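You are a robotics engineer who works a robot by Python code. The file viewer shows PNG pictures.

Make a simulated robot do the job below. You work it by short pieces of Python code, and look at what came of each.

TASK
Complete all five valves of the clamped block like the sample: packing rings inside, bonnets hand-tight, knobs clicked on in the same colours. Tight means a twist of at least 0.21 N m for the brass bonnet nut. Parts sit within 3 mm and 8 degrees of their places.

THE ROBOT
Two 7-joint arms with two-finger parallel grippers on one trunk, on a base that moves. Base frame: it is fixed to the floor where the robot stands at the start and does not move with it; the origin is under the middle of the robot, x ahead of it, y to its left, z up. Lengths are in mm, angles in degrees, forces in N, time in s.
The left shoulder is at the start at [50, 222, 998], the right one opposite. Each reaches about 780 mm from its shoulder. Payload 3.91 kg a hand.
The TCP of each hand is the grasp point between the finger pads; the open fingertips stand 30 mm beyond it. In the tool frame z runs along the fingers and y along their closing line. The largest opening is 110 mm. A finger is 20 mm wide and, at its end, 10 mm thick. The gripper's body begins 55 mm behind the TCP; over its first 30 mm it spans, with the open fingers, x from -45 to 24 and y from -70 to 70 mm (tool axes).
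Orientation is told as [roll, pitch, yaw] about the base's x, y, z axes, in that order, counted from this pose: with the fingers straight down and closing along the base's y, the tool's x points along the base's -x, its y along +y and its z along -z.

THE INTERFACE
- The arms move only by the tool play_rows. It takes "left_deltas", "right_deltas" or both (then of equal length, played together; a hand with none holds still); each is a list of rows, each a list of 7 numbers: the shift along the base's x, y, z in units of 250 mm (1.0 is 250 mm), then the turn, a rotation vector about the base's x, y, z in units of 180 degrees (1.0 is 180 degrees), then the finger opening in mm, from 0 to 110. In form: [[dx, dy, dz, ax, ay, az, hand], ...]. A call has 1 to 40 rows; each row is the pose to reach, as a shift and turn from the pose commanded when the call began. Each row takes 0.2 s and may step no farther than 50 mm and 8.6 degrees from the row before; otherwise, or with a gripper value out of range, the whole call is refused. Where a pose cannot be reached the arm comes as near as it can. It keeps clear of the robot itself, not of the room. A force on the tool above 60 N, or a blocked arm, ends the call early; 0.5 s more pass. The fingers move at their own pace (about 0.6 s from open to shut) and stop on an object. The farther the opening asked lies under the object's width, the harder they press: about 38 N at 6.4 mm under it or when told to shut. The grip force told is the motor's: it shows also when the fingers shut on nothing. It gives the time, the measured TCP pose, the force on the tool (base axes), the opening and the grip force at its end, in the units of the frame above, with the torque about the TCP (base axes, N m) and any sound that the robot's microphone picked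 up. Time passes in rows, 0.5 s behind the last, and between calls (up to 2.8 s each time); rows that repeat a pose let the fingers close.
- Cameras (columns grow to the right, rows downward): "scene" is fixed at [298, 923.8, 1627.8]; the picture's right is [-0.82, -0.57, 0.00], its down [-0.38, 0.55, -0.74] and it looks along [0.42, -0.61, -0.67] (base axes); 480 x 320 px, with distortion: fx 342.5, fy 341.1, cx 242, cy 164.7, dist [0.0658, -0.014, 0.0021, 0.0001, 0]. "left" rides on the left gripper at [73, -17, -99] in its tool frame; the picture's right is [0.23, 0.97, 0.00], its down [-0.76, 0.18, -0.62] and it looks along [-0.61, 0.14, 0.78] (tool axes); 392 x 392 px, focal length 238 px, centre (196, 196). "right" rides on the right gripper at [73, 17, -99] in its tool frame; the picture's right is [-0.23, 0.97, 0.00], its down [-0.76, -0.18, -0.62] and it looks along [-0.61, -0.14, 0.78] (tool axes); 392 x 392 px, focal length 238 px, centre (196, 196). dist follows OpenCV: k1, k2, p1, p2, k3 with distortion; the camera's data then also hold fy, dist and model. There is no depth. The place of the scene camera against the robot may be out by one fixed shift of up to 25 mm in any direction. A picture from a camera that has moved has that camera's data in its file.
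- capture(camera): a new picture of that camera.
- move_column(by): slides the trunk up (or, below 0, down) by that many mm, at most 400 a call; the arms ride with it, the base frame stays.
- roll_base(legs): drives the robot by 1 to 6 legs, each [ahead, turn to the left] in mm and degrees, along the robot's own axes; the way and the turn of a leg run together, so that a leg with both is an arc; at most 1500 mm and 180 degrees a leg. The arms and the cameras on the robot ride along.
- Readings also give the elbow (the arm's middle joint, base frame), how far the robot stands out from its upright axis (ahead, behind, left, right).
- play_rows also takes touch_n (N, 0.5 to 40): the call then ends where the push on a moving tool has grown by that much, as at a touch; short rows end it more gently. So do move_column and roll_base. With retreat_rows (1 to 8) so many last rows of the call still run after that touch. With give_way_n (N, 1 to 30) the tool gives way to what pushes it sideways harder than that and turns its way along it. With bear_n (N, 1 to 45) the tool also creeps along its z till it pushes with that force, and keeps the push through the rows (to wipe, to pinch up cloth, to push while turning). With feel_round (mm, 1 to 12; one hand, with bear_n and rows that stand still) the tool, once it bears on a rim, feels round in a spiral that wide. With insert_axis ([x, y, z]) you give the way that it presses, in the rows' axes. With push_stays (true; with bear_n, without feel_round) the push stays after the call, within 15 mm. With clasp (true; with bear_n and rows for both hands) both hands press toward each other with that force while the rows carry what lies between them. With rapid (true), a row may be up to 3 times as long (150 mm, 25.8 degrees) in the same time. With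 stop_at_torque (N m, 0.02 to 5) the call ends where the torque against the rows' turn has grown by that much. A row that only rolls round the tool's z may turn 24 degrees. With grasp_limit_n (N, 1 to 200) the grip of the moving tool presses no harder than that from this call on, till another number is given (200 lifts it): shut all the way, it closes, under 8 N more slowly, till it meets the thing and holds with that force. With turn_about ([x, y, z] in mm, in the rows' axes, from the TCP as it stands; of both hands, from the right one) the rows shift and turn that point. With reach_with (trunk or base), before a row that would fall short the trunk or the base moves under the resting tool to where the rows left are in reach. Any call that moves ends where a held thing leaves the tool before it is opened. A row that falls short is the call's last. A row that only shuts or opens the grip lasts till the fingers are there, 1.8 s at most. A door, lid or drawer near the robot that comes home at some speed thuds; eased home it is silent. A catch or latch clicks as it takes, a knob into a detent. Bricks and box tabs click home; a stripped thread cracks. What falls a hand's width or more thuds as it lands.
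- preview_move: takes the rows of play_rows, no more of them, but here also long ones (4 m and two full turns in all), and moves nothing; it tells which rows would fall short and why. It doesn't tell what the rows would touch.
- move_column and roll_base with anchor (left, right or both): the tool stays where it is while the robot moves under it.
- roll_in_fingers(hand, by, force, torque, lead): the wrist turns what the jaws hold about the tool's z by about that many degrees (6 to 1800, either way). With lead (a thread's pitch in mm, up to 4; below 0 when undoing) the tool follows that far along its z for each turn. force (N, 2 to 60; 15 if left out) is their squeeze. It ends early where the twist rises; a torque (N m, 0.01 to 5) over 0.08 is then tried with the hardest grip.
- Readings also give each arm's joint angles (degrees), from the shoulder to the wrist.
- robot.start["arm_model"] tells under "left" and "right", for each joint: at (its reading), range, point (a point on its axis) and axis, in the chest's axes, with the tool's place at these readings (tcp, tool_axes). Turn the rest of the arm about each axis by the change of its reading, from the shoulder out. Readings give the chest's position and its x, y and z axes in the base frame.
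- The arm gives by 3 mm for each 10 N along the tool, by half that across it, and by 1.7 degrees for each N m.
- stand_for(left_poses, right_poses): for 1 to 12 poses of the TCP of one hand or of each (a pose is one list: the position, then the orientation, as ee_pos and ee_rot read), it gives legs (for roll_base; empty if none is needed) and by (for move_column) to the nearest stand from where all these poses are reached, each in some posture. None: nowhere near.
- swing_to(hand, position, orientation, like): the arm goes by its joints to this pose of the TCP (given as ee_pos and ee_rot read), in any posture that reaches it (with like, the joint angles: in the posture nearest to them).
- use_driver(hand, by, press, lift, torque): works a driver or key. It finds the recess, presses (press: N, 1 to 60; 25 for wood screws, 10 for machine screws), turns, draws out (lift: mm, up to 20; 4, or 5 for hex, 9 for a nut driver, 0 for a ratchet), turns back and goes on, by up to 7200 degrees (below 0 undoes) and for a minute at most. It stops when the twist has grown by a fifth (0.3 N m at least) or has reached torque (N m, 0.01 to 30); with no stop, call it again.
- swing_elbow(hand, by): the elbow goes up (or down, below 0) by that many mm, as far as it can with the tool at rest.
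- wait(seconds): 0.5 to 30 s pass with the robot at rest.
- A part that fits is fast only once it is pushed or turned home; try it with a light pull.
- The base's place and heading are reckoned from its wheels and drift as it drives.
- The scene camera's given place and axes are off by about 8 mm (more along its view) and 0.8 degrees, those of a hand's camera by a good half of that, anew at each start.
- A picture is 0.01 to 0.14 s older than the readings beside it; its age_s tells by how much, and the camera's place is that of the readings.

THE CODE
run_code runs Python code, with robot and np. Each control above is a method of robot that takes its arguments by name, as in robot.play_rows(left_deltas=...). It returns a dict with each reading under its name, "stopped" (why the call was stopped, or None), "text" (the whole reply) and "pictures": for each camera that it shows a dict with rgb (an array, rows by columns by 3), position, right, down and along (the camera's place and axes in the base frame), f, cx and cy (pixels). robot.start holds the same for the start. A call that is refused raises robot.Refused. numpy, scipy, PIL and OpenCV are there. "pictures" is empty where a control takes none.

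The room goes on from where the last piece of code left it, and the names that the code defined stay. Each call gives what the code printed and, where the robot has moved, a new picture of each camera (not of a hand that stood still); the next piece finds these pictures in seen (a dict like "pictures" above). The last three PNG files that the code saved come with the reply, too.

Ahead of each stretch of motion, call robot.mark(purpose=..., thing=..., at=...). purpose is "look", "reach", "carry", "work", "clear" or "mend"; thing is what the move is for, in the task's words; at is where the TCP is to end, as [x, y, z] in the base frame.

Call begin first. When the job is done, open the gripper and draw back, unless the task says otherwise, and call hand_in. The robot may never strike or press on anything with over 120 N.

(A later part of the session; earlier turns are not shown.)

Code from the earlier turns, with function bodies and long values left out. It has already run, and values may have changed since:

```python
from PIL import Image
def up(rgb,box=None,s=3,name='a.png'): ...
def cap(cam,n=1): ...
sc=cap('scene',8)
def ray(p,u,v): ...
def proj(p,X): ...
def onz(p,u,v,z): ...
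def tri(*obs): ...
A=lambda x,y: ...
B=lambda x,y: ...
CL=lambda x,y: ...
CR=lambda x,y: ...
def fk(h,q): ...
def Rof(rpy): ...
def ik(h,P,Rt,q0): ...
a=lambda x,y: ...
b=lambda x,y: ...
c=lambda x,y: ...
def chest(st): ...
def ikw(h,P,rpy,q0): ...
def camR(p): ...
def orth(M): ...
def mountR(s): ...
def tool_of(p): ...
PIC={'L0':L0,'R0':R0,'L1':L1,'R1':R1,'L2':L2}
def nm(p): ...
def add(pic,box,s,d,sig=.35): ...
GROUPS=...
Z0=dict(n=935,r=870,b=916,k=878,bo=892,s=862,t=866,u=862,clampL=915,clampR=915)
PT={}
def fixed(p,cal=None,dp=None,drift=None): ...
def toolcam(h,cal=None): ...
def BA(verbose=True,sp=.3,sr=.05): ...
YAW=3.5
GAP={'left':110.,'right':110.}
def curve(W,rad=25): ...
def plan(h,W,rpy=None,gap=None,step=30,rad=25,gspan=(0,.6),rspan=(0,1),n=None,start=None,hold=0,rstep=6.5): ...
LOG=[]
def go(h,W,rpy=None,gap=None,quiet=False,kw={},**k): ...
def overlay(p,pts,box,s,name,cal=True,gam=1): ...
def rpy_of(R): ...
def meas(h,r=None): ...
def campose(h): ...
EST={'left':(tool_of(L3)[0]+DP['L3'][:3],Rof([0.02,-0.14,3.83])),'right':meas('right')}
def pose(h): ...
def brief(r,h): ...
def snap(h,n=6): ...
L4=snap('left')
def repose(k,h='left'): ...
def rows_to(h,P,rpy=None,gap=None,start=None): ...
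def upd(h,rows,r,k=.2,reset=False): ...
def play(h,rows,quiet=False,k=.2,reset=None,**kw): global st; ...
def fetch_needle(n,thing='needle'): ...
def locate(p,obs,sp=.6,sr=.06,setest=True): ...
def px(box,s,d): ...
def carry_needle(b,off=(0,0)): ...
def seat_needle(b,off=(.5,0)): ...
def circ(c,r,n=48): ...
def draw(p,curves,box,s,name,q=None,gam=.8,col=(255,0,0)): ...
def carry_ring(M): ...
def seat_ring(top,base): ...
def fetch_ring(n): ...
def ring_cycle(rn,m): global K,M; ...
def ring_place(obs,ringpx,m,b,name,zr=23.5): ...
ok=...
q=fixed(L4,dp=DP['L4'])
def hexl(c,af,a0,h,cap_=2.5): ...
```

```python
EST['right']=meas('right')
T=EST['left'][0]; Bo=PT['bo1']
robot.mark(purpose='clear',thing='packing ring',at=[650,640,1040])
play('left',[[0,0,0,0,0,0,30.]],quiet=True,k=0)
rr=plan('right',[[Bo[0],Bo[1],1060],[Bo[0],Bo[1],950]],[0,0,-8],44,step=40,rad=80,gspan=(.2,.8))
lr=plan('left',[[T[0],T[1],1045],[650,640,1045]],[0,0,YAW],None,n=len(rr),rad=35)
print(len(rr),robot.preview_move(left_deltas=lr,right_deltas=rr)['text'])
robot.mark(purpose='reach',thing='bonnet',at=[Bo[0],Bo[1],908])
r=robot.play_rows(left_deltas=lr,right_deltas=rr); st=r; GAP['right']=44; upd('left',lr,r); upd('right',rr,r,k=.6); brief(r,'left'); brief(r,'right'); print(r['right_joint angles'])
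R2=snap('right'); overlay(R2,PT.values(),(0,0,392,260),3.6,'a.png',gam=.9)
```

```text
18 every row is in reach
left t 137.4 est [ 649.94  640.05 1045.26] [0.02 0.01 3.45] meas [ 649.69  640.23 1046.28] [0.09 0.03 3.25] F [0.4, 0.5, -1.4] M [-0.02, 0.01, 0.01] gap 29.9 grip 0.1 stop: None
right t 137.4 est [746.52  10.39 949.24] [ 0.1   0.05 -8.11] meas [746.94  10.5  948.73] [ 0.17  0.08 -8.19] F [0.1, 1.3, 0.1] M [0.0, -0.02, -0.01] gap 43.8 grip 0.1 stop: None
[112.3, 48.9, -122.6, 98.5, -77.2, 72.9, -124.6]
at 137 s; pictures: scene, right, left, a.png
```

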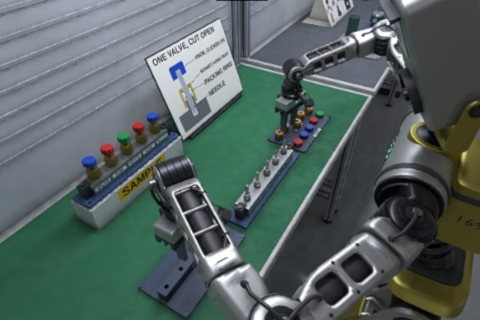

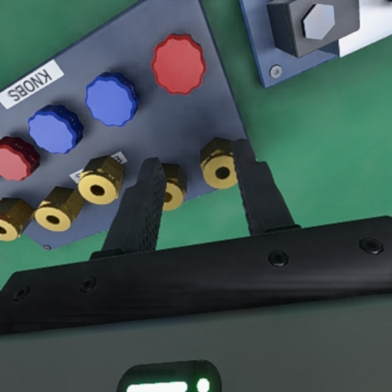

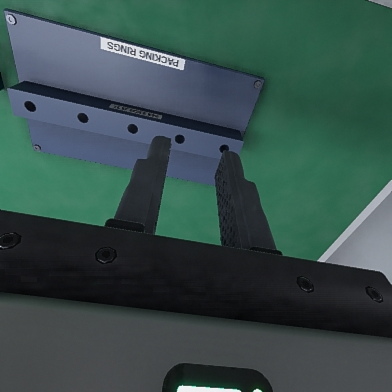

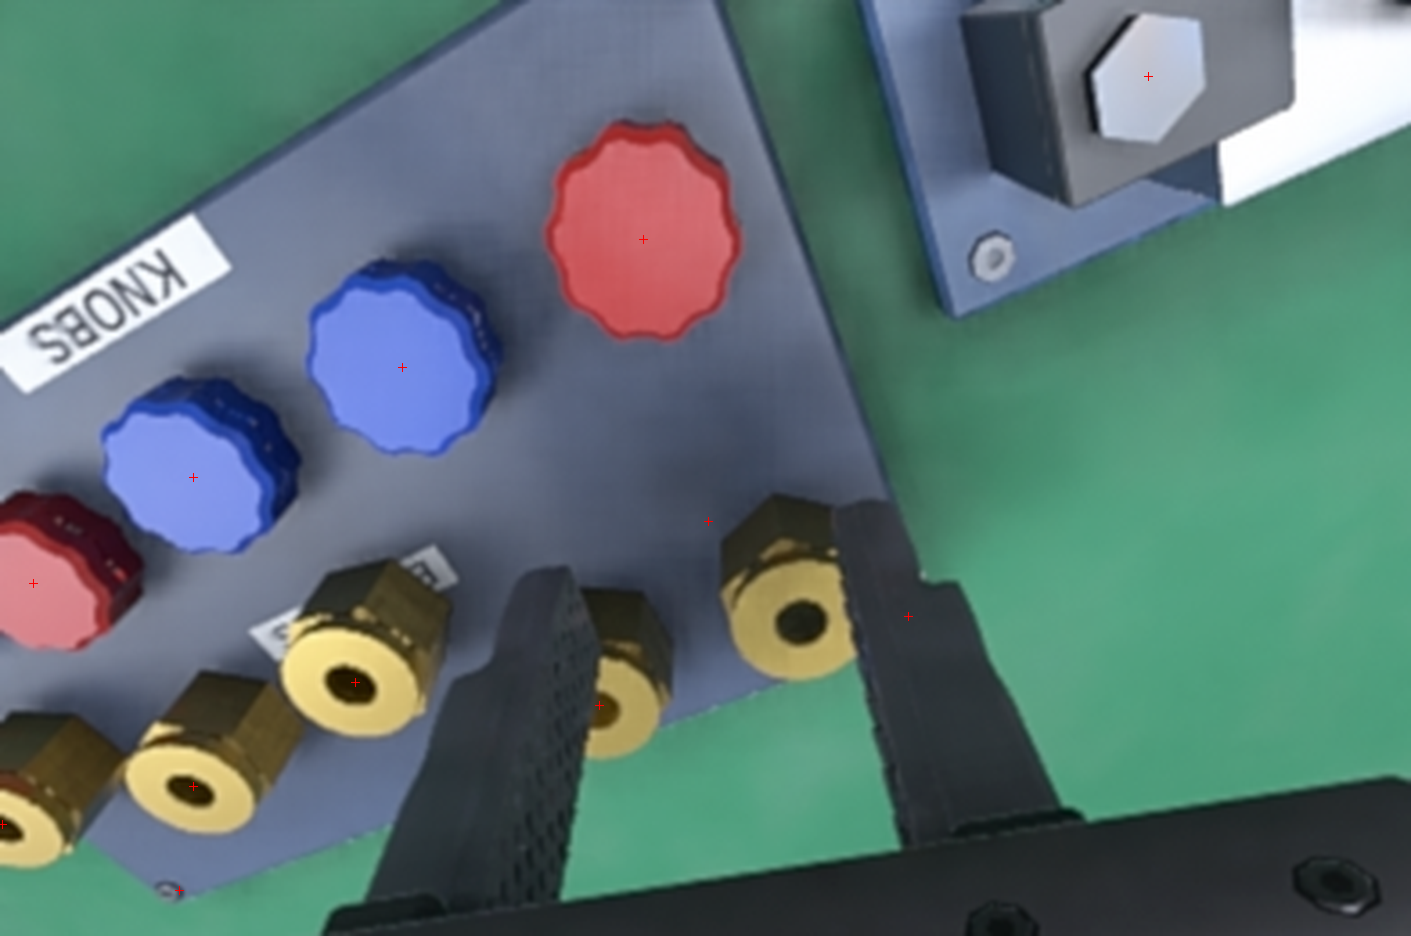

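```python
sc2=cap('scene',6)
a_=up(sc['rgb'],(255,90,340,165),8,'b.png'); b_=up(sc2['rgb'],(255,90,340,165),8,'b.png')
im=Image.new('RGB',(1360,600)); im.paste(a_,(0,0)); im.paste(b_,(680,0)); im.save('b.png')
print(LOG[-1]); print(r['text'])
R2b=snap('right'); overlay(R2b,[],(130,115,270,225),9,'a.png',gam=.7); overlay(R2b,[],(0,135,140,255),9,'c.png',gam=.7)
```

```text
time_s: 133.3
left_ee_pos: [682.8, 367.9, 957.8]
left_ee_rot: [0.1, 0.1, 3.3]
left_wrist_force: [-0.2, 0.2, 1.7]
left_mean force: [-0.02, 0.22, 0.06]
left_torque: [0.02, -0.02, -0.02]
left_finger_gap: 29.9
left_gripper_force: 0.0
left_joint angles: [95.2, 33.3, -96.6, 104.7, 93.2, -85.4, 70.6]
left_elbow: [554.2, 626.6, 1169.2]
right_ee_pos: [611.6, 243.0, 1371.5]
right_ee_rot: [0.2, -0.2, 3.7]
right_wrist_force: [0.1, 0.4, -0.5]
right_mean force: [-0.25, 0.15, 0.23]
right_torque: [0.04, -0.02, 0.01]
right_finger_gap: 110.1
right_gripper_force: 0.1
right_joint angles: [157.7, 0.2, -118.7, 52.0, -21.7, 115.2, -130.3]
right_elbow: [455.4, 43.0, 1419.3]
left joints allow a turn about the tool's z of: [240.0, -100.0]
trunk travel left (down, up): [-391.0, 92.0]
robot x, y, heading: [271.8, 233.8, 3.9]
stands out: [466.0, 293.0, 429.0, 293.0]
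chest position: [270.2, 237.5, 1148.4]
chest axes: [[0.9978, 0.0658, 0.0], [-0.0658, 0.9978, 0.0], [0.0, 0.0, 1.0]]
time_s: 137.4
left_ee_pos: [649.3, 640.7, 1046.1]
left_ee_rot: [0.1, 0.1, 3.3]
left_wrist_force: [0.4, 0.5, -1.4]
left_torque: [-0.02, 0.01, 0.01]
left_finger_gap: 29.9
left_gripper_force: 0.1
left_joint angles: [103.9, 73.2, -90.2, 102.7, 96.9, -101.9, 29.7]
left_elbow: [389.6, 747.4, 1174.0]
right_ee_pos: [747.1, 10.5, 947.8]
right_ee_rot: [0.1, 0.1, -8.2]
right_wrist_force: [0.1, 1.3, 0.1]
right_torque: [0.0, -0.02, -0.01]
right_finger_gap: 43.8
right_gripper_force: 0.1
right_joint angles: [112.3, 48.9, -122.6, 98.5, -77.2, 72.9, -124.6]
right_elbow: [545.1, -179.9, 1219.4]
left joints allow a turn about the tool's z of: [200.0, -140.0]
right joints allow a turn about the tool's z of: [300.0, -40.0]
trunk travel left (down, up): [-391.0, 92.0]
robot x, y, heading: [271.8, 233.8, 3.9]
stands out: [509.0, 293.0, 562.0, 508.0]
chest position: [269.7, 237.8, 1149.0]
chest axes: [[0.9978, 0.0658, 0.0001], [-0.0658, 0.9978, -0.0001], [-0.0001, 0.0001, 1.0]]
at 137 s; pictures: b.png, a.png, c.png
```

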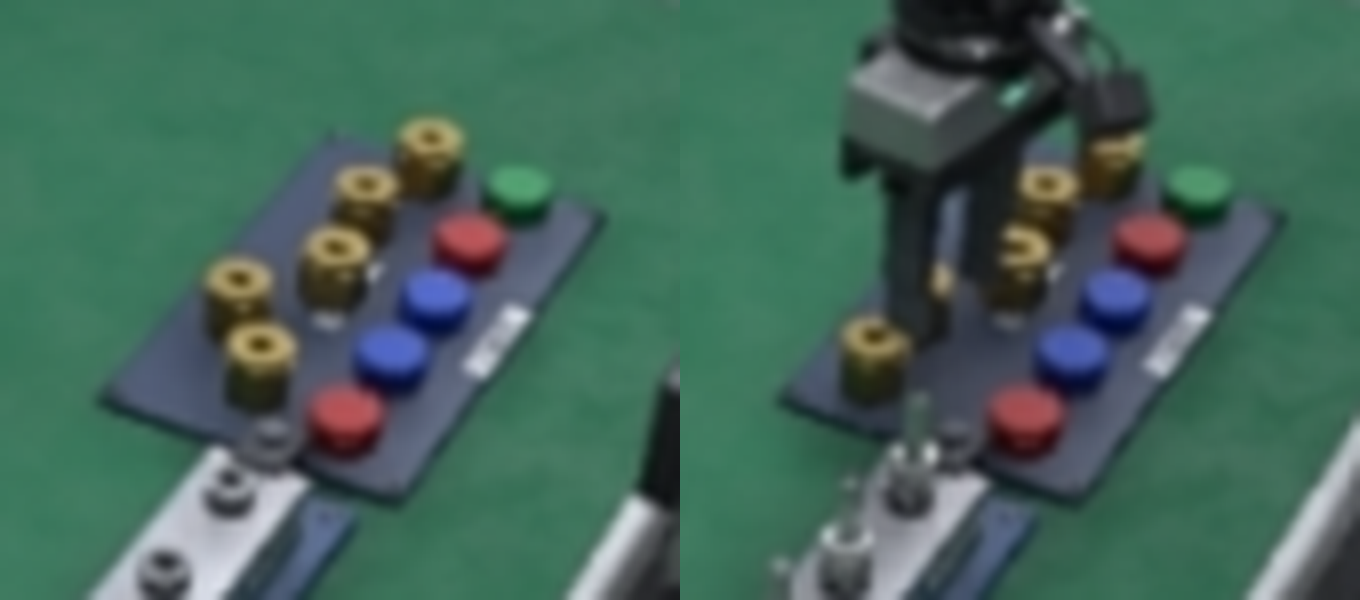

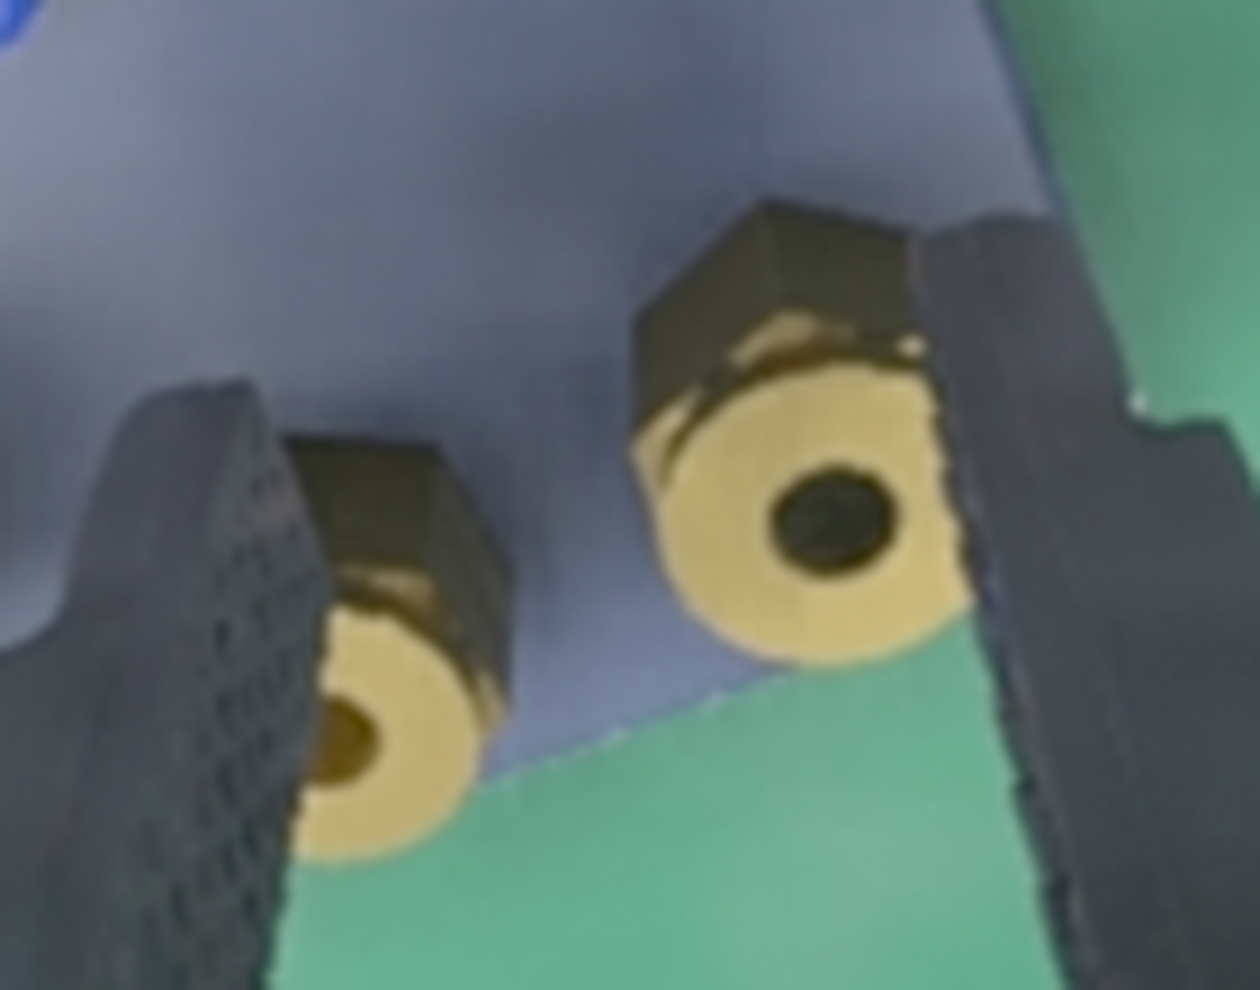

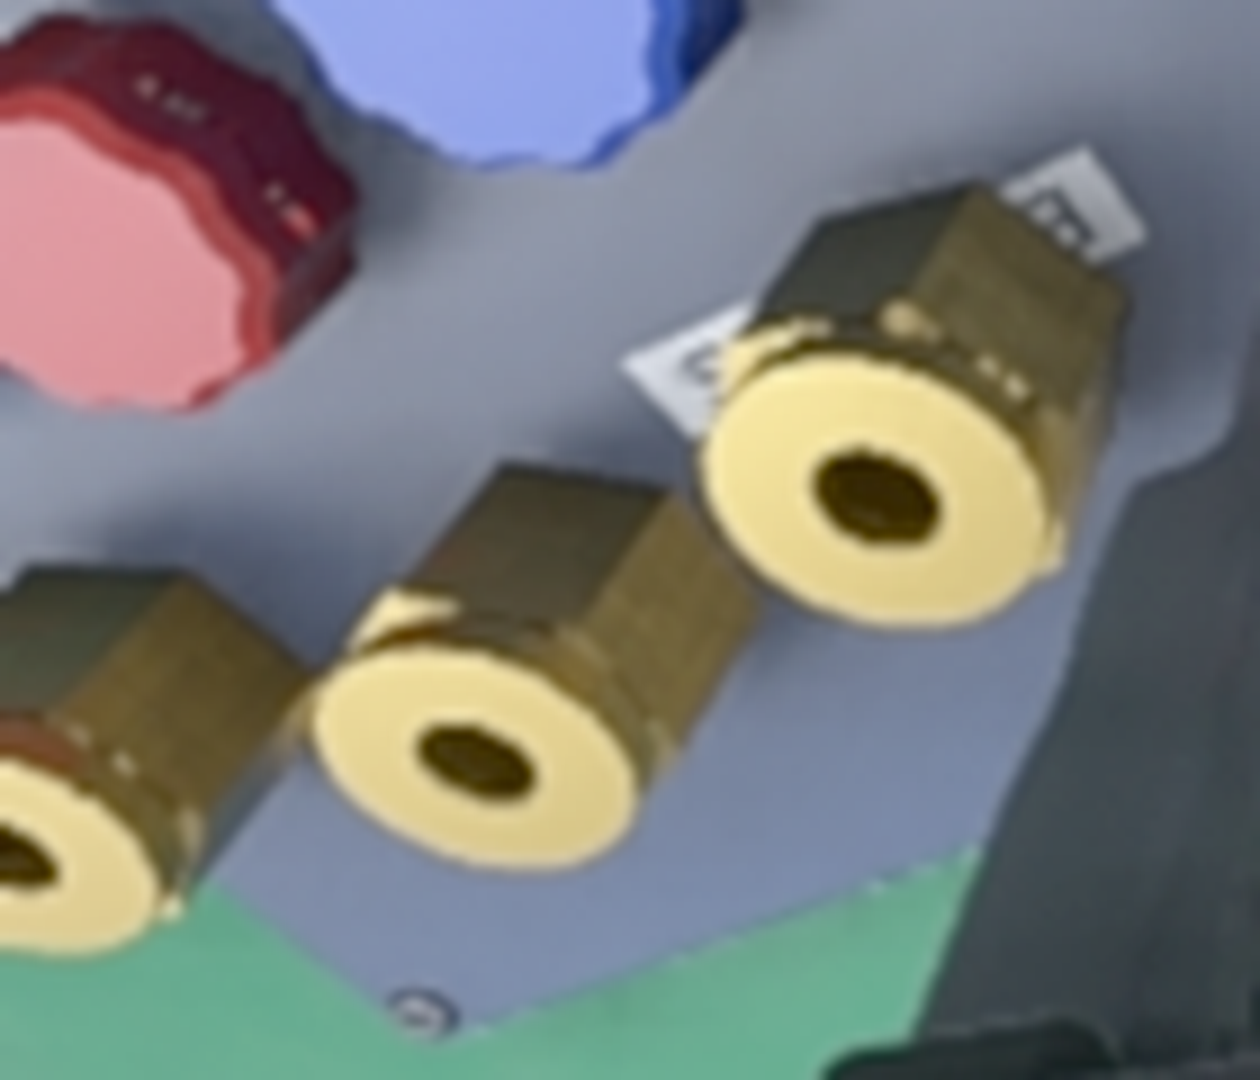

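```python
R2=R2b; PIC['R2']=R2
add('R2',(0,0),3.6,dict(clampR=(1150,77),k1=(643,234),k2=(397,368),k3=(185,480),t4=(993,257)))
add('R2',(130,115),9,dict(bo6=(833,521),bo2=(326,739)))
add('R2',(0,135),9,dict(bo3=(877,497),bo4=(477,762),u4=(421,1016)))
[g for g in GROUPS if 'bo1' in g][0].append('bo6'); [g for g in GROUPS if 't1' in g][0].append('t4')
BA(['bo','k','u'],sp=1.,sr=.1); EST['right']=repose('R2'); print(EST['right'][0],rpy_of(EST['right'][1]))
q=fixed(R2,dp=DP['R2'])
for n,box,pts in (('bo6',(130,115),[(769,197),(634,322)]),('bo2',(130,115),[(439,442),(514,572)]),('bo3',(0,135),[(978,181),(1131,296),(823,214)]),('bo4',(0,135),[(502,461),(673,491)]),('bo5',(0,135),[(186,569),(25,566)])):
    for x,y in pts:
        X=onz(q,box[0]+x/9-.5,box[1]+y/9-.5,866.3)-PT[n]; print(n,round(np.hypot(*X[:2]),1),round((np.degrees(np.arctan2(X[1],X[0]))+30)%60-30,1))
```

```text
cost 72.4 n 412 cal {'left': array([-2.15,  1.89,  1.81,  0.1 , -0.38, -0.31]), 'right': array([-0.07, -0.43,  0.54,  0.01,  0.22, -0.  ])} sd [0.36 0.29 0.43 0.07 0.11 0.07 0.41 0.4  0.45 0.12 0.12 0.1 ] drift [6.08 1.67 0.04]
G1 dp [ 0.36  0.12 -0.43  0.01  0.01  0.  ] rms 0.56 []
G2 dp [ 0.18 -0.57  0.58  0.01 -0.05 -0.01] rms 0.41 []
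G3 dp [-0.15  0.28  0.29  0.   -0.02 -0.04] rms 0.45 []
G4 dp [-0.38  0.55 -1.25  0.06  0.03  0.01] rms 0.5 []
G5 dp [-0.15  0.23  0.08  0.01  0.   -0.  ] rms 0.2 []
H1 dp [ 0.14 -0.39 -1.29  0.01  0.01 -0.03] rms 0.3 []
L0 dp [-0.33 -0.24  0.38 -0.03 -0.   -0.03] rms 0.61 []
L1 dp [ 0.41 -0.93  0.02 -0.08 -0.01  0.04] rms 0.45 []
L2 dp [-0.36 -0.35 -0.8  -0.03 -0.01  0.02] rms 0.53 []
L3 dp [ 0.28  1.04 -0.21  0.04  0.    0.01] rms 0.27 []
L4 dp [-0.51  0.88 -0.69 -0.02 -0.02  0.08] rms 0.56 []
L5 dp [-0.86 -0.73  0.05 -0.03 -0.04 -0.03] rms 0.7 []
L6 dp [ 0.83  0.38  0.61  0.02 -0.    0.  ] rms 0.29 []
L7 dp [-0.32 -0.33  0.01  0.04  0.01 -0.03] rms 0.36 []
L8 dp [-0.39 -0.63  0.22  0.03 -0.01 -0.03] rms 0.29 []
M1 dp [ 1.08  1.13  1.13  0.05  0.04 -0.02] rms 0.41 []
M2 dp [-0.71 -0.66  0.15 -0.06  0.03 -0.11] rms 0.38 []
M3 dp [ 0.53  0.66  0.14 -0.02  0.02  0.08] rms 0.54 []
M4 dp [-0.68 -0.15  1.23  0.01  0.02  0.1 ] rms 0.49 []
M5 dp [ 0.86 -0.59 -0.06 -0.01 -0.01 -0.  ] rms 0.25 []
R0 dp [ 0.39  0.26 -0.17  0.02 -0.    0.01] rms 0.58 []
R1 dp [-0.16  0.02  0.82 -0.04  0.02 -0.05] rms 0.46 []
R2 dp [ 0.06  0.16 -0.98  0.03 -0.    0.02] rms 0.3 []
fing [ 0.25 -0.34  0.11  1.03  0.08 -0.93 -0.4   0.4  -0.39 -0.34  0.51  0.68 -0.01 -0.5  -0.17  0.31]
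bo1 [745.36  10.58 895.84] [0.87 0.72 1.23]
bo2 [778.8  -28.81 895.84] [1.01 0.85 1.23]
bo3 [753.06 -76.35 895.85] [0.93 1.1  1.23]
bo4 [ 765.77 -131.87  895.84] [1.05 1.52 1.23]
bo5 [ 758.24 -187.06  895.84] [1.36 1.72 1.23]
bo6 [773.46  20.52 895.84] [1.   0.62 1.23]
k1 [697.8   17.43 883.7 ] [0.61 0.58 0.98]
k2 [701.22 -33.67 883.68] [0.68 0.75 0.98]
k3 [704.3  -85.58 883.68] [0.74 0.98 0.98]
k4 [ 710.76 -135.7   883.69] [1.13 1.24 0.98]
k5 [ 710.18 -188.14  883.69] [1.22 1.36 0.98]
u1 [665.61  34.55 866.76] [0.59 0.64 1.07]
u2 [ 680.24 -210.78  866.77] [1.18 1.45 1.08]
u3 [800.78  42.47 866.76] [0.95 0.64 1.08]
u4 [ 816.46 -203.03  866.77] [1.31 1.78 1.08]
[746.58  10.56 948.26] [ 0.13  0.05 -8.09]
bo6 15.9 -6.0
bo6 16.4 -1.8
bo2 15.9 3.7
bo2 16.2 1.3
bo3 15.6 24.8
bo3 16.0 17.7
bo3 16.5 24.3
bo4 15.8 0.5
bo4 15.1 -5.9
bo5 16.1 4.5
bo5 15.9 9.1
at 137 s; pictures: none, as the robot has not moved
```

```python
Bo=PT['bo6']
robot.mark(purpose='reach',thing='bonnet',at=[Bo[0],Bo[1],909])
rows=plan('right',[[Bo[0],Bo[1],941],[Bo[0],Bo[1],909]],[0,0,-6],38.5,step=12,rad=10,gspan=(0,.4),rspan=(0,.5))
rows+=[rows[-1],rows[-1][:6]+[0.]]
r=play('right',rows)
P1=snap('right'); overlay(P1,PT.values(),(0,0,392,260),3.6,'a.png',gam=.8); overlay(P1,[],(135,110,265,240),8,'b.png',gam=.7)
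```

```text
right t 139.6 est [773.29  20.31 909.4 ] [-0.01 -0.01 -5.99] meas [772.6   19.45 911.01] [-0.07 -0.03 -5.95] F [0.0, 1.0, 0.8] M [-0.01, 0.02, -0.01] gap 29.2 grip 37.9 stop: None
at 140 s; pictures: scene, right, a.png, b.png
```

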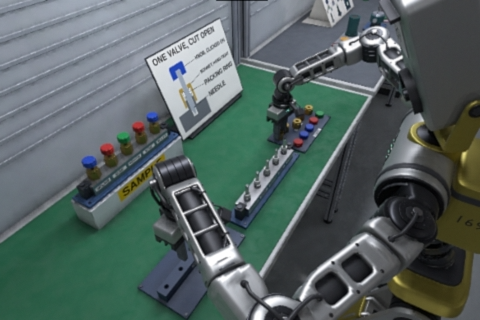

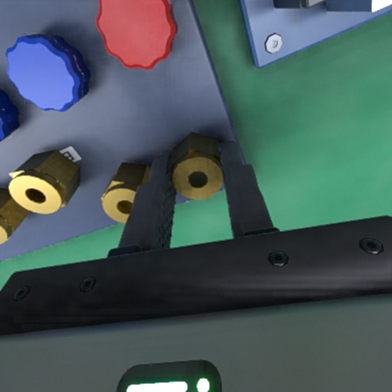

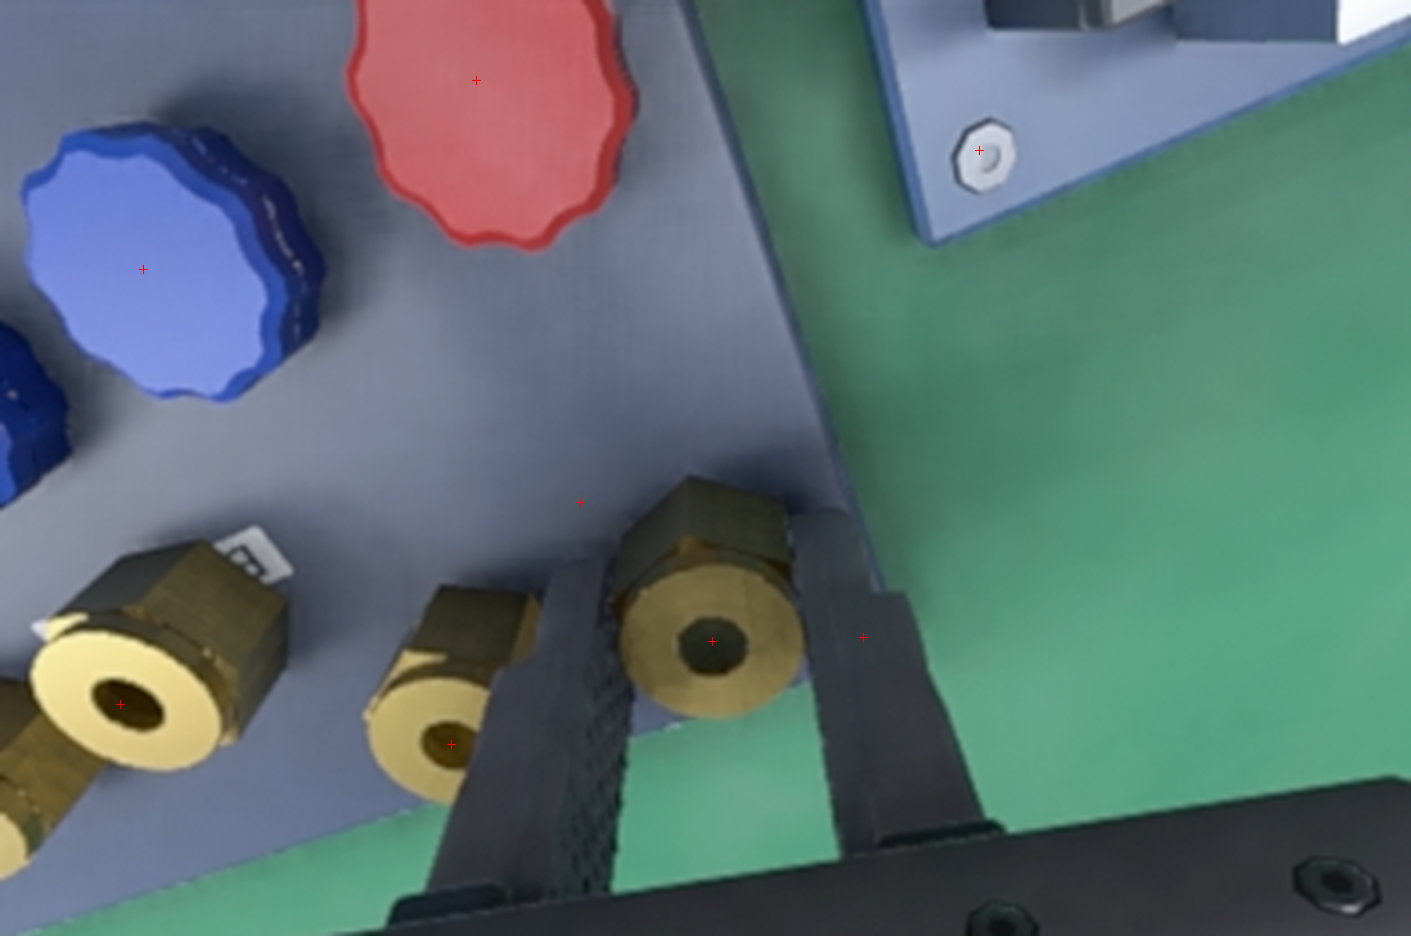

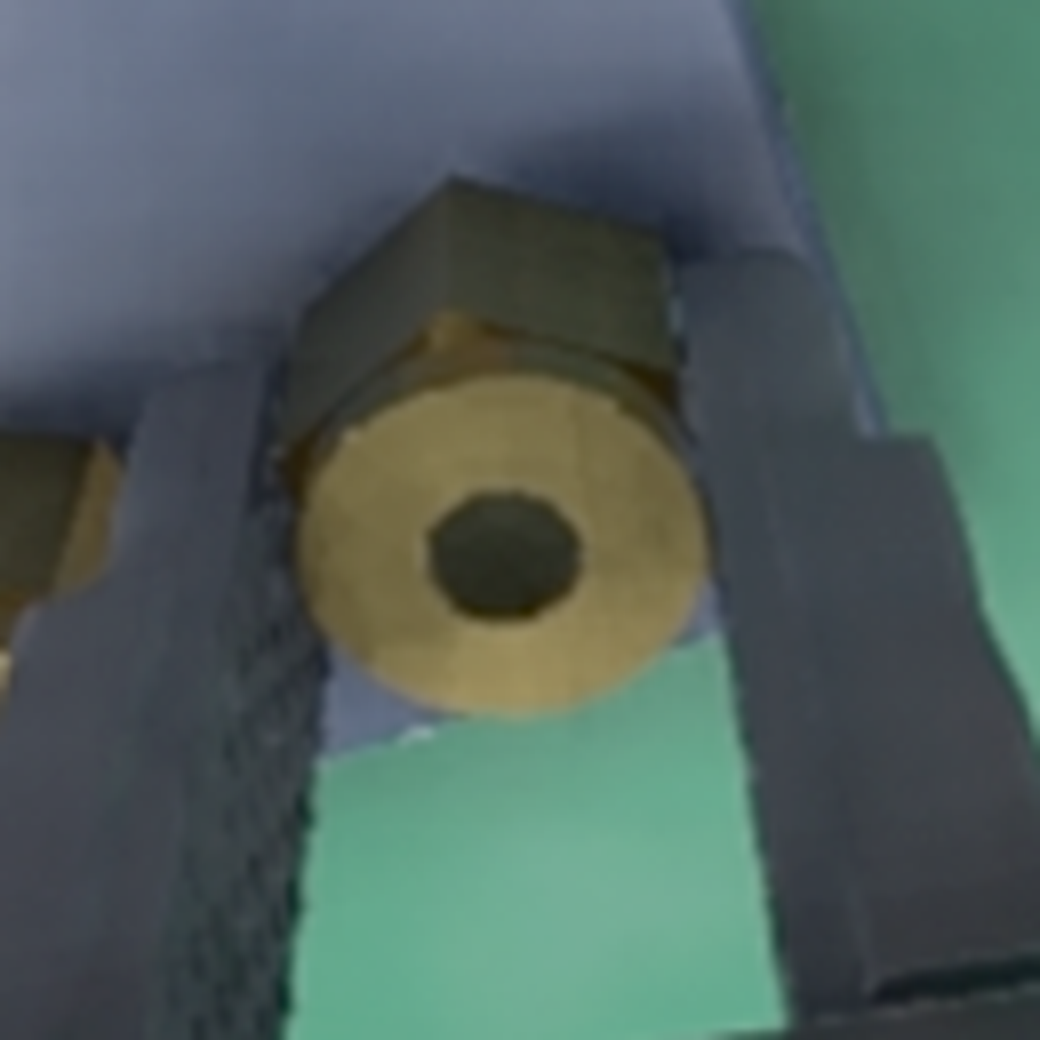

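```python
PIC['P1']=P1
add('P1',(0,0),3.6,dict(t4=(985,156),bo3=(128,704),bo2=(452,744),k2=(146,271)))
BA(False,sp=1.,sr=.1); EST['right']=repose('P1'); print(EST['right'][0],PT['bo2'])
tr=toolcam('right'); zt=EST['right'][0][2]-PT['bo2'][2]
BC=onz(tr,135+504/8-.5,110+556/8-.5,zt); print('bonnet top in tool',BC)
def hext(c,h=29.3,af=30):
    R_=af/np.sqrt(3); t=np.radians(60*np.arange(7)); top=np.array(c)+np.c_[R_*np.cos(t),R_*np.sin(t),3+0*t]; bot=top+[0,0,h-3]
    return [top,bot,circ(c,14.3),circ(c,5.3)]
draw(P1,hext(BC),(160,120,240,210),11,'b.png',tr,gam=.7)
def carry_bonnet(b):
    T=EST['right'][0]; M=PT[b]
    robot.mark(purpose='carry',thing='bonnet',at=[M[0],M[1],962])
    rows=plan('right',[[T[0],T[1],1048],[M[0],M[1],1048],[M[0],M[1],1038]],[0,0,YAW],step=38,rad=[70,10],rspan=(.2,.9))
    return play('right',rows)
r=carry_bonnet('b1'); print(r['right_joint angles'])
Q1=snap('right'); overlay(Q1,PT.values(),(0,0,392,260),3.6,'a.png',gam=.9); overlay(Q1,PT.values(),(150,80,250,210),9,'c.png',gam=.7)
```

```text
[772.88  20.1  909.39] [779.39 -29.4  894.92]
bonnet top in tool [-1.69 -0.06 14.46]
right t 143.5 est [ 683.51  367.53 1038.31] [-0.02 -0.03  3.52] meas [ 683.98  367.33 1039.53] [-0.09 -0.14  3.58] F [0.3, 1.1, -1.2] M [-0.01, -0.03, 0.01] gap 29.2 grip 38.8 stop: None
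[114.3, -7.2, -106.0, 71.2, -60.8, 81.2, -107.1]
at 143 s; pictures: scene, right, b.png, a.png, c.png
```

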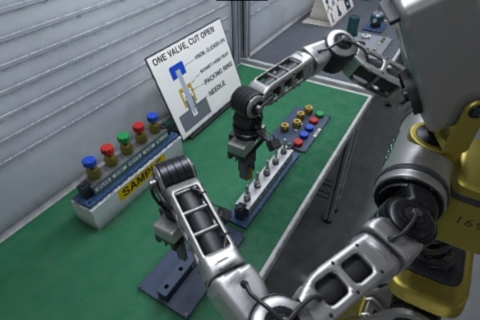

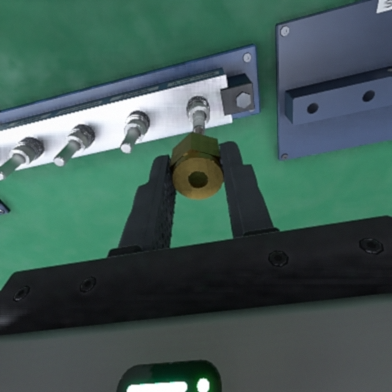

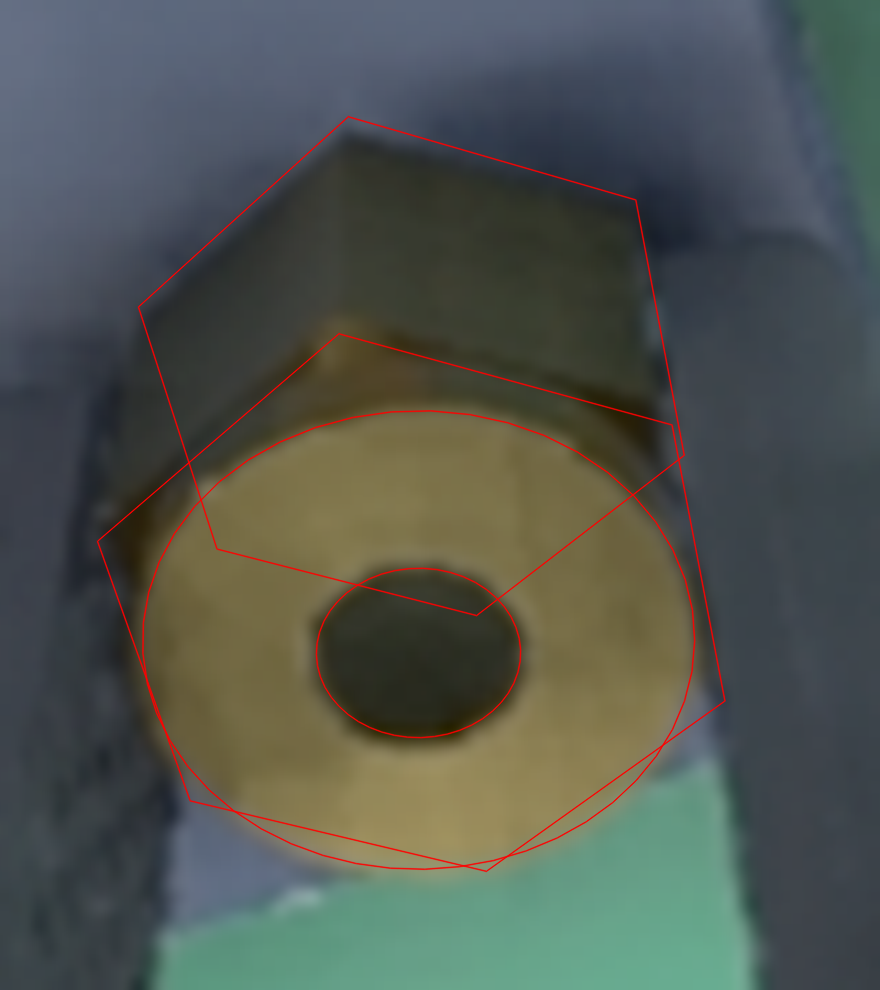

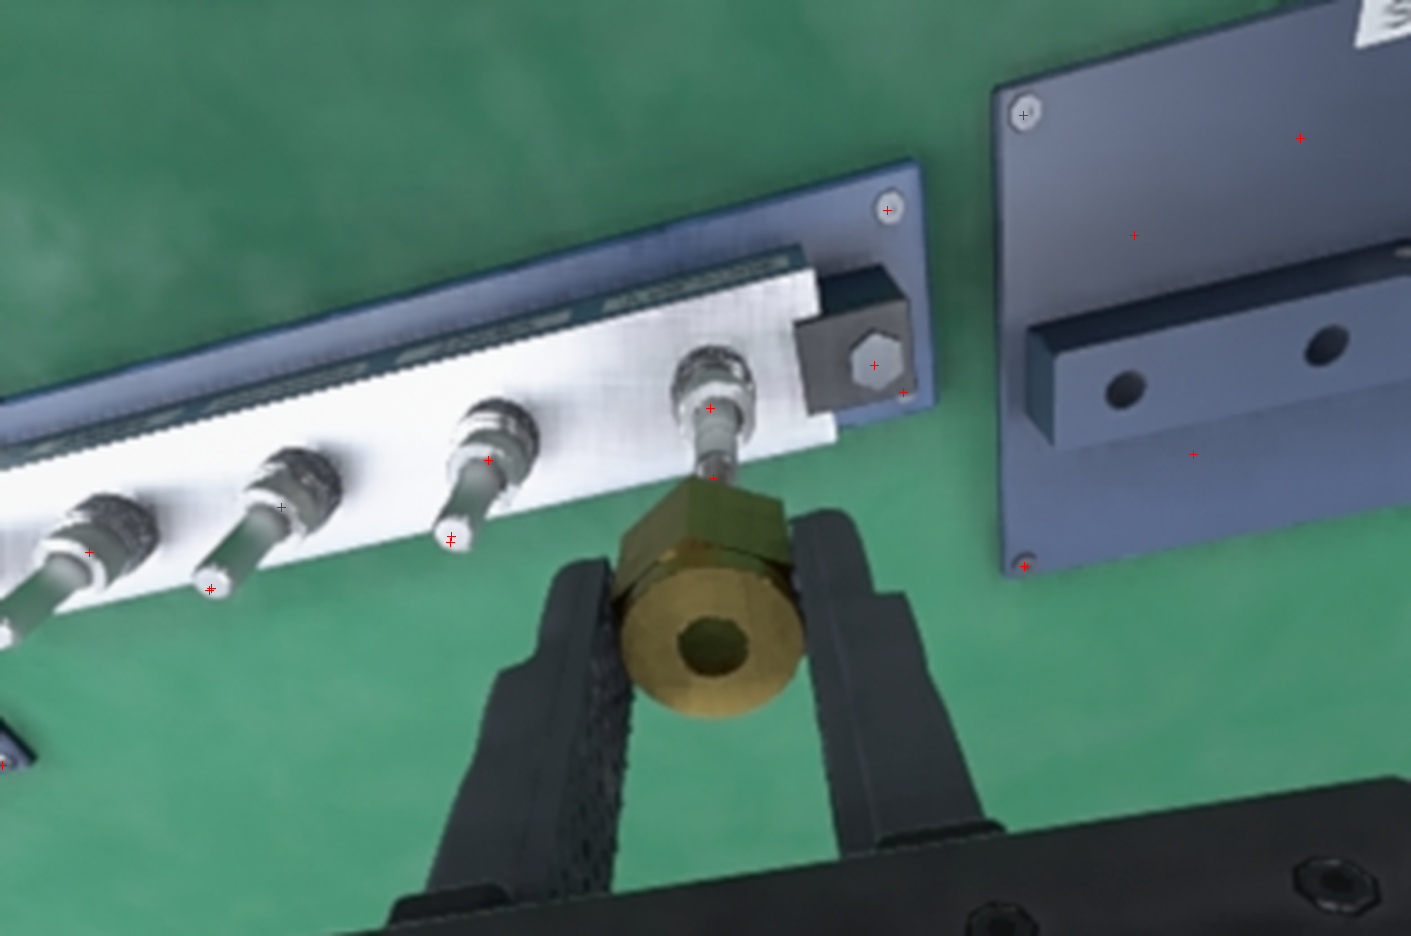

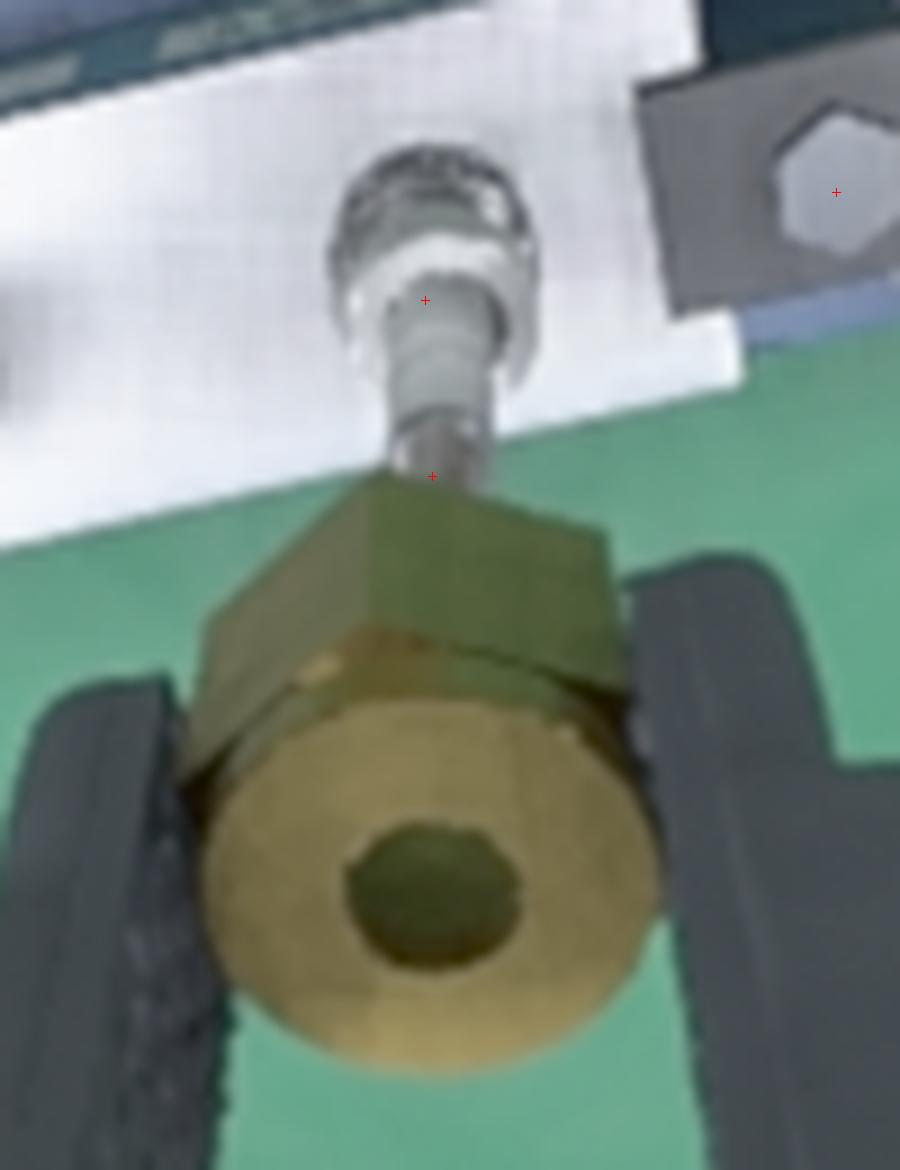

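```python
PIC['Q1']=Q1
add('Q1',(0,0),3.6,dict(t1=(890,207),s1=(1026,111),s2=(1025,565),clampL=(877,361),mm2=(453,535),mm3=(211,584)))
add('Q1',(150,80),9,dict(mm1=(441,463)),.6)
BA(['mm','b','bo'],sp=1.,sr=.1); EST['right']=repose('Q1'); T,Rt=EST['right']; print(T,rpy_of(Rt))
tr=toolcam('right')
# fit the bonnet in the tool frame: centre x,y, top z, height, size
obs=px((135,110),8,dict(c=(504,556),b0=(452,176),b1=(667,237),b2=(301,316),t0=(447,308)))
for zb in (42,43,44):
    P=np.array([onz(tr,*obs[k],zb) for k in ('b2','b0','b1')]); 
    c=P[0]+P[2]-P[1]; print(zb,'corners',P[:,:2].round(1).tolist(),'centre',c,'side',np.linalg.norm(np.diff(P,axis=0),axis=1),'span',np.linalg.norm(P[0]-P[2]))
for zt in (12.5,13.5,14.5): print(zt,onz(tr,*obs['c'],zt))
print('tips',[onz(tr,*v,30) for v in px((150,80),9,dict(a=(166,673),b=(622,579))).values()])
```

```text
cost 78.3 n 432 cal {'left': array([-2.11,  1.9 ,  1.87,  0.09, -0.4 , -0.31]), 'right': array([-0.06, -0.48,  0.5 ,  0.04,  0.22, -0.07])} sd [0.35 0.28 0.41 0.07 0.1  0.07 0.38 0.38 0.42 0.11 0.11 0.09] drift [6.01 1.72 0.03]
G1 dp [ 0.36  0.15 -0.42  0.01  0.    0.  ] rms 0.56 []
G2 dp [ 0.18 -0.53  0.59  0.01 -0.05 -0.01] rms 0.4 []
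G3 dp [-0.15  0.31  0.31  0.   -0.02 -0.03] rms 0.45 []
G4 dp [-0.37  0.57 -1.23  0.06  0.03  0.01] rms 0.5 []
G5 dp [-0.15  0.25  0.09  0.01  0.   -0.  ] rms 0.2 []
H1 dp [ 0.15 -0.35 -1.29  0.01  0.01 -0.03] rms 0.31 []
L0 dp [-0.4  -0.16  0.31 -0.03  0.   -0.02] rms 0.61 []
L1 dp [ 0.32 -0.93  0.01 -0.08 -0.    0.04] rms 0.45 []
L2 dp [-0.4  -0.32 -0.81 -0.03 -0.01  0.02] rms 0.53 []
L3 dp [ 0.26  1.08 -0.21  0.04  0.    0.01] rms 0.27 []
L4 dp [-0.49  0.89 -0.7  -0.02 -0.02  0.08] rms 0.52 []
L5 dp [-0.85 -0.71  0.04 -0.03 -0.04 -0.02] rms 0.7 []
L6 dp [ 0.82  0.41  0.61  0.02 -0.    0.01] rms 0.29 []
L7 dp [-0.34 -0.3   0.01  0.04  0.01 -0.03] rms 0.37 []
L8 dp [-0.42 -0.58  0.2   0.03 -0.01 -0.04] rms 0.3 []
M1 dp [ 1.08  1.13  1.1   0.04  0.03 -0.02] rms 0.41 []
M2 dp [-0.72 -0.65  0.13 -0.06  0.02 -0.11] rms 0.39 []
M3 dp [ 0.47  0.67  0.16 -0.03  0.01  0.08] rms 0.55 []
M4 dp [-0.75 -0.1   1.18  0.02  0.02  0.09] rms 0.52 []
M5 dp [ 0.83 -0.5  -0.27 -0.01 -0.02 -0.02] rms 0.27 []
P1 dp [-0.48 -0.17 -0.08 -0.05 -0.01  0.05] rms 0.58 []
Q1 dp [ 0.74 -0.57  0.43 -0.03  0.01  0.05] rms 0.22 []
R0 dp [ 0.46  0.18 -0.15  0.03 -0.   -0.01] rms 0.63 []
R1 dp [-0.15  0.15  0.8  -0.02  0.01 -0.1 ] rms 0.45 []
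R2 dp [ 0.13  0.27 -0.99  0.07 -0.01 -0.01] rms 0.59 []
fing [ 0.18 -0.31  0.05  1.06  0.07 -0.9  -0.41  0.42 -0.35 -0.51  0.51  0.53  0.05 -0.44 -0.15  0.37]
b1 [683.34 367.63 919.87] [0.38 0.34 0.53]
b2 [686.94 307.78 919.87] [0.37 0.31 0.53]
b3 [690.52 247.93 919.88] [0.39 0.32 0.54]
b4 [694.06 188.06 919.88] [0.44 0.36 0.54]
b5 [697.55 128.15 919.87] [0.51 0.44 0.54]
bo1 [745.88  10.2  894.91] [0.77 0.65 1.09]
bo2 [779.35 -29.38 894.92] [0.88 0.76 1.09]
bo3 [753.77 -76.67 894.9 ] [0.79 1.03 1.08]
bo4 [ 766.48 -132.77  894.91] [0.95 1.37 1.09]
bo5 [ 758.82 -187.81  894.91] [1.29 1.61 1.09]
bo6 [774.16  20.53 894.91] [0.9  0.57 1.09]
mm1 [683.52 368.32 962.88] [0.64 0.59 0.56]
mm2 [688.23 307.86 962.88] [0.46 0.44 0.56]
mm3 [690.89 247.86 962.88] [0.49 0.52 0.55]
mm4 [694.93 188.19 962.88] [0.55 0.59 0.56]
[ 684.24  366.95 1038.73] [-0.04 -0.02  3.56]
42 corners [[6.6, -15.0], [15.4, -0.2], [6.7, 15.1]] centre [-2.13  0.34 42.  ] side [17.23 17.64] span 30.124294572748177
43 corners [[6.1, -15.2], [15.0, -0.3], [6.2, 15.1]] centre [-2.66  0.23 43.  ] side [17.35 17.77] span 30.339465449835444
44 corners [[5.7, -15.4], [14.6, -0.4], [5.7, 15.1]] centre [-3.2   0.11 44.  ] side [17.47 17.89] span 30.5546363269227
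12.5 [-0.44  0.22 12.5 ]
13.5 [-1.1   0.07 13.5 ]
14.5 [-1.76 -0.08 14.5 ]
tips [array([  9.5 , -15.73,  30.  ]), array([ 9.35, 15.19, 30.  ])]
at 143 s; pictures: none, as the robot has not moved
```

```python
def lower_bonnet(top,base,bc):
    T,Rt=EST['right']; off=Rt@np.r_[bc[0],bc[1],0]
    zs=[z for z in [1033,1028,1023,1018,1013,1008,1003,998,993,989,985,981,977,973,969.5,966.5,964,962,960.5,959,957.5,956] if z<T[2]-2]
    P=[]
    for z in zs:
        f=np.clip((978-z)/10,0,1); P.append([top[0]+(base[0]-top[0])*f-off[0],top[1]+(base[1]-top[1])*f-off[1],z])
    return play('right',rows_to('right',P,[0,0,YAW]),touch_n=4)
BC=np.array([-2.2,0,15.])
r=lower_bonnet(PT['mm1'],PT['b1'],BC)
p=snap('right'); overlay(p,PT.values(),(0,0,392,260),3.6,'a.png',gam=.9); overlay(p,PT.values(),(150,110,250,220),9,'c.png',gam=.7)
```

```text
right t 148.7 est [681.1  367.53 958.25] [-0.04 -0.04  3.5 ] meas [680.93 367.68 958.25] [-0.19 -0.19  3.52] F [1.8, 2.3, 0.1] M [-0.09, 0.02, 0.01] gap 29.2 grip 38.0 stop: stopped in row 22 (right hand): the force on the tool changed by as much as was asked; the commanded pose now lies on the row's line, as far along as the tool got
at 149 s; pictures: scene, right, a.png, c.png
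```

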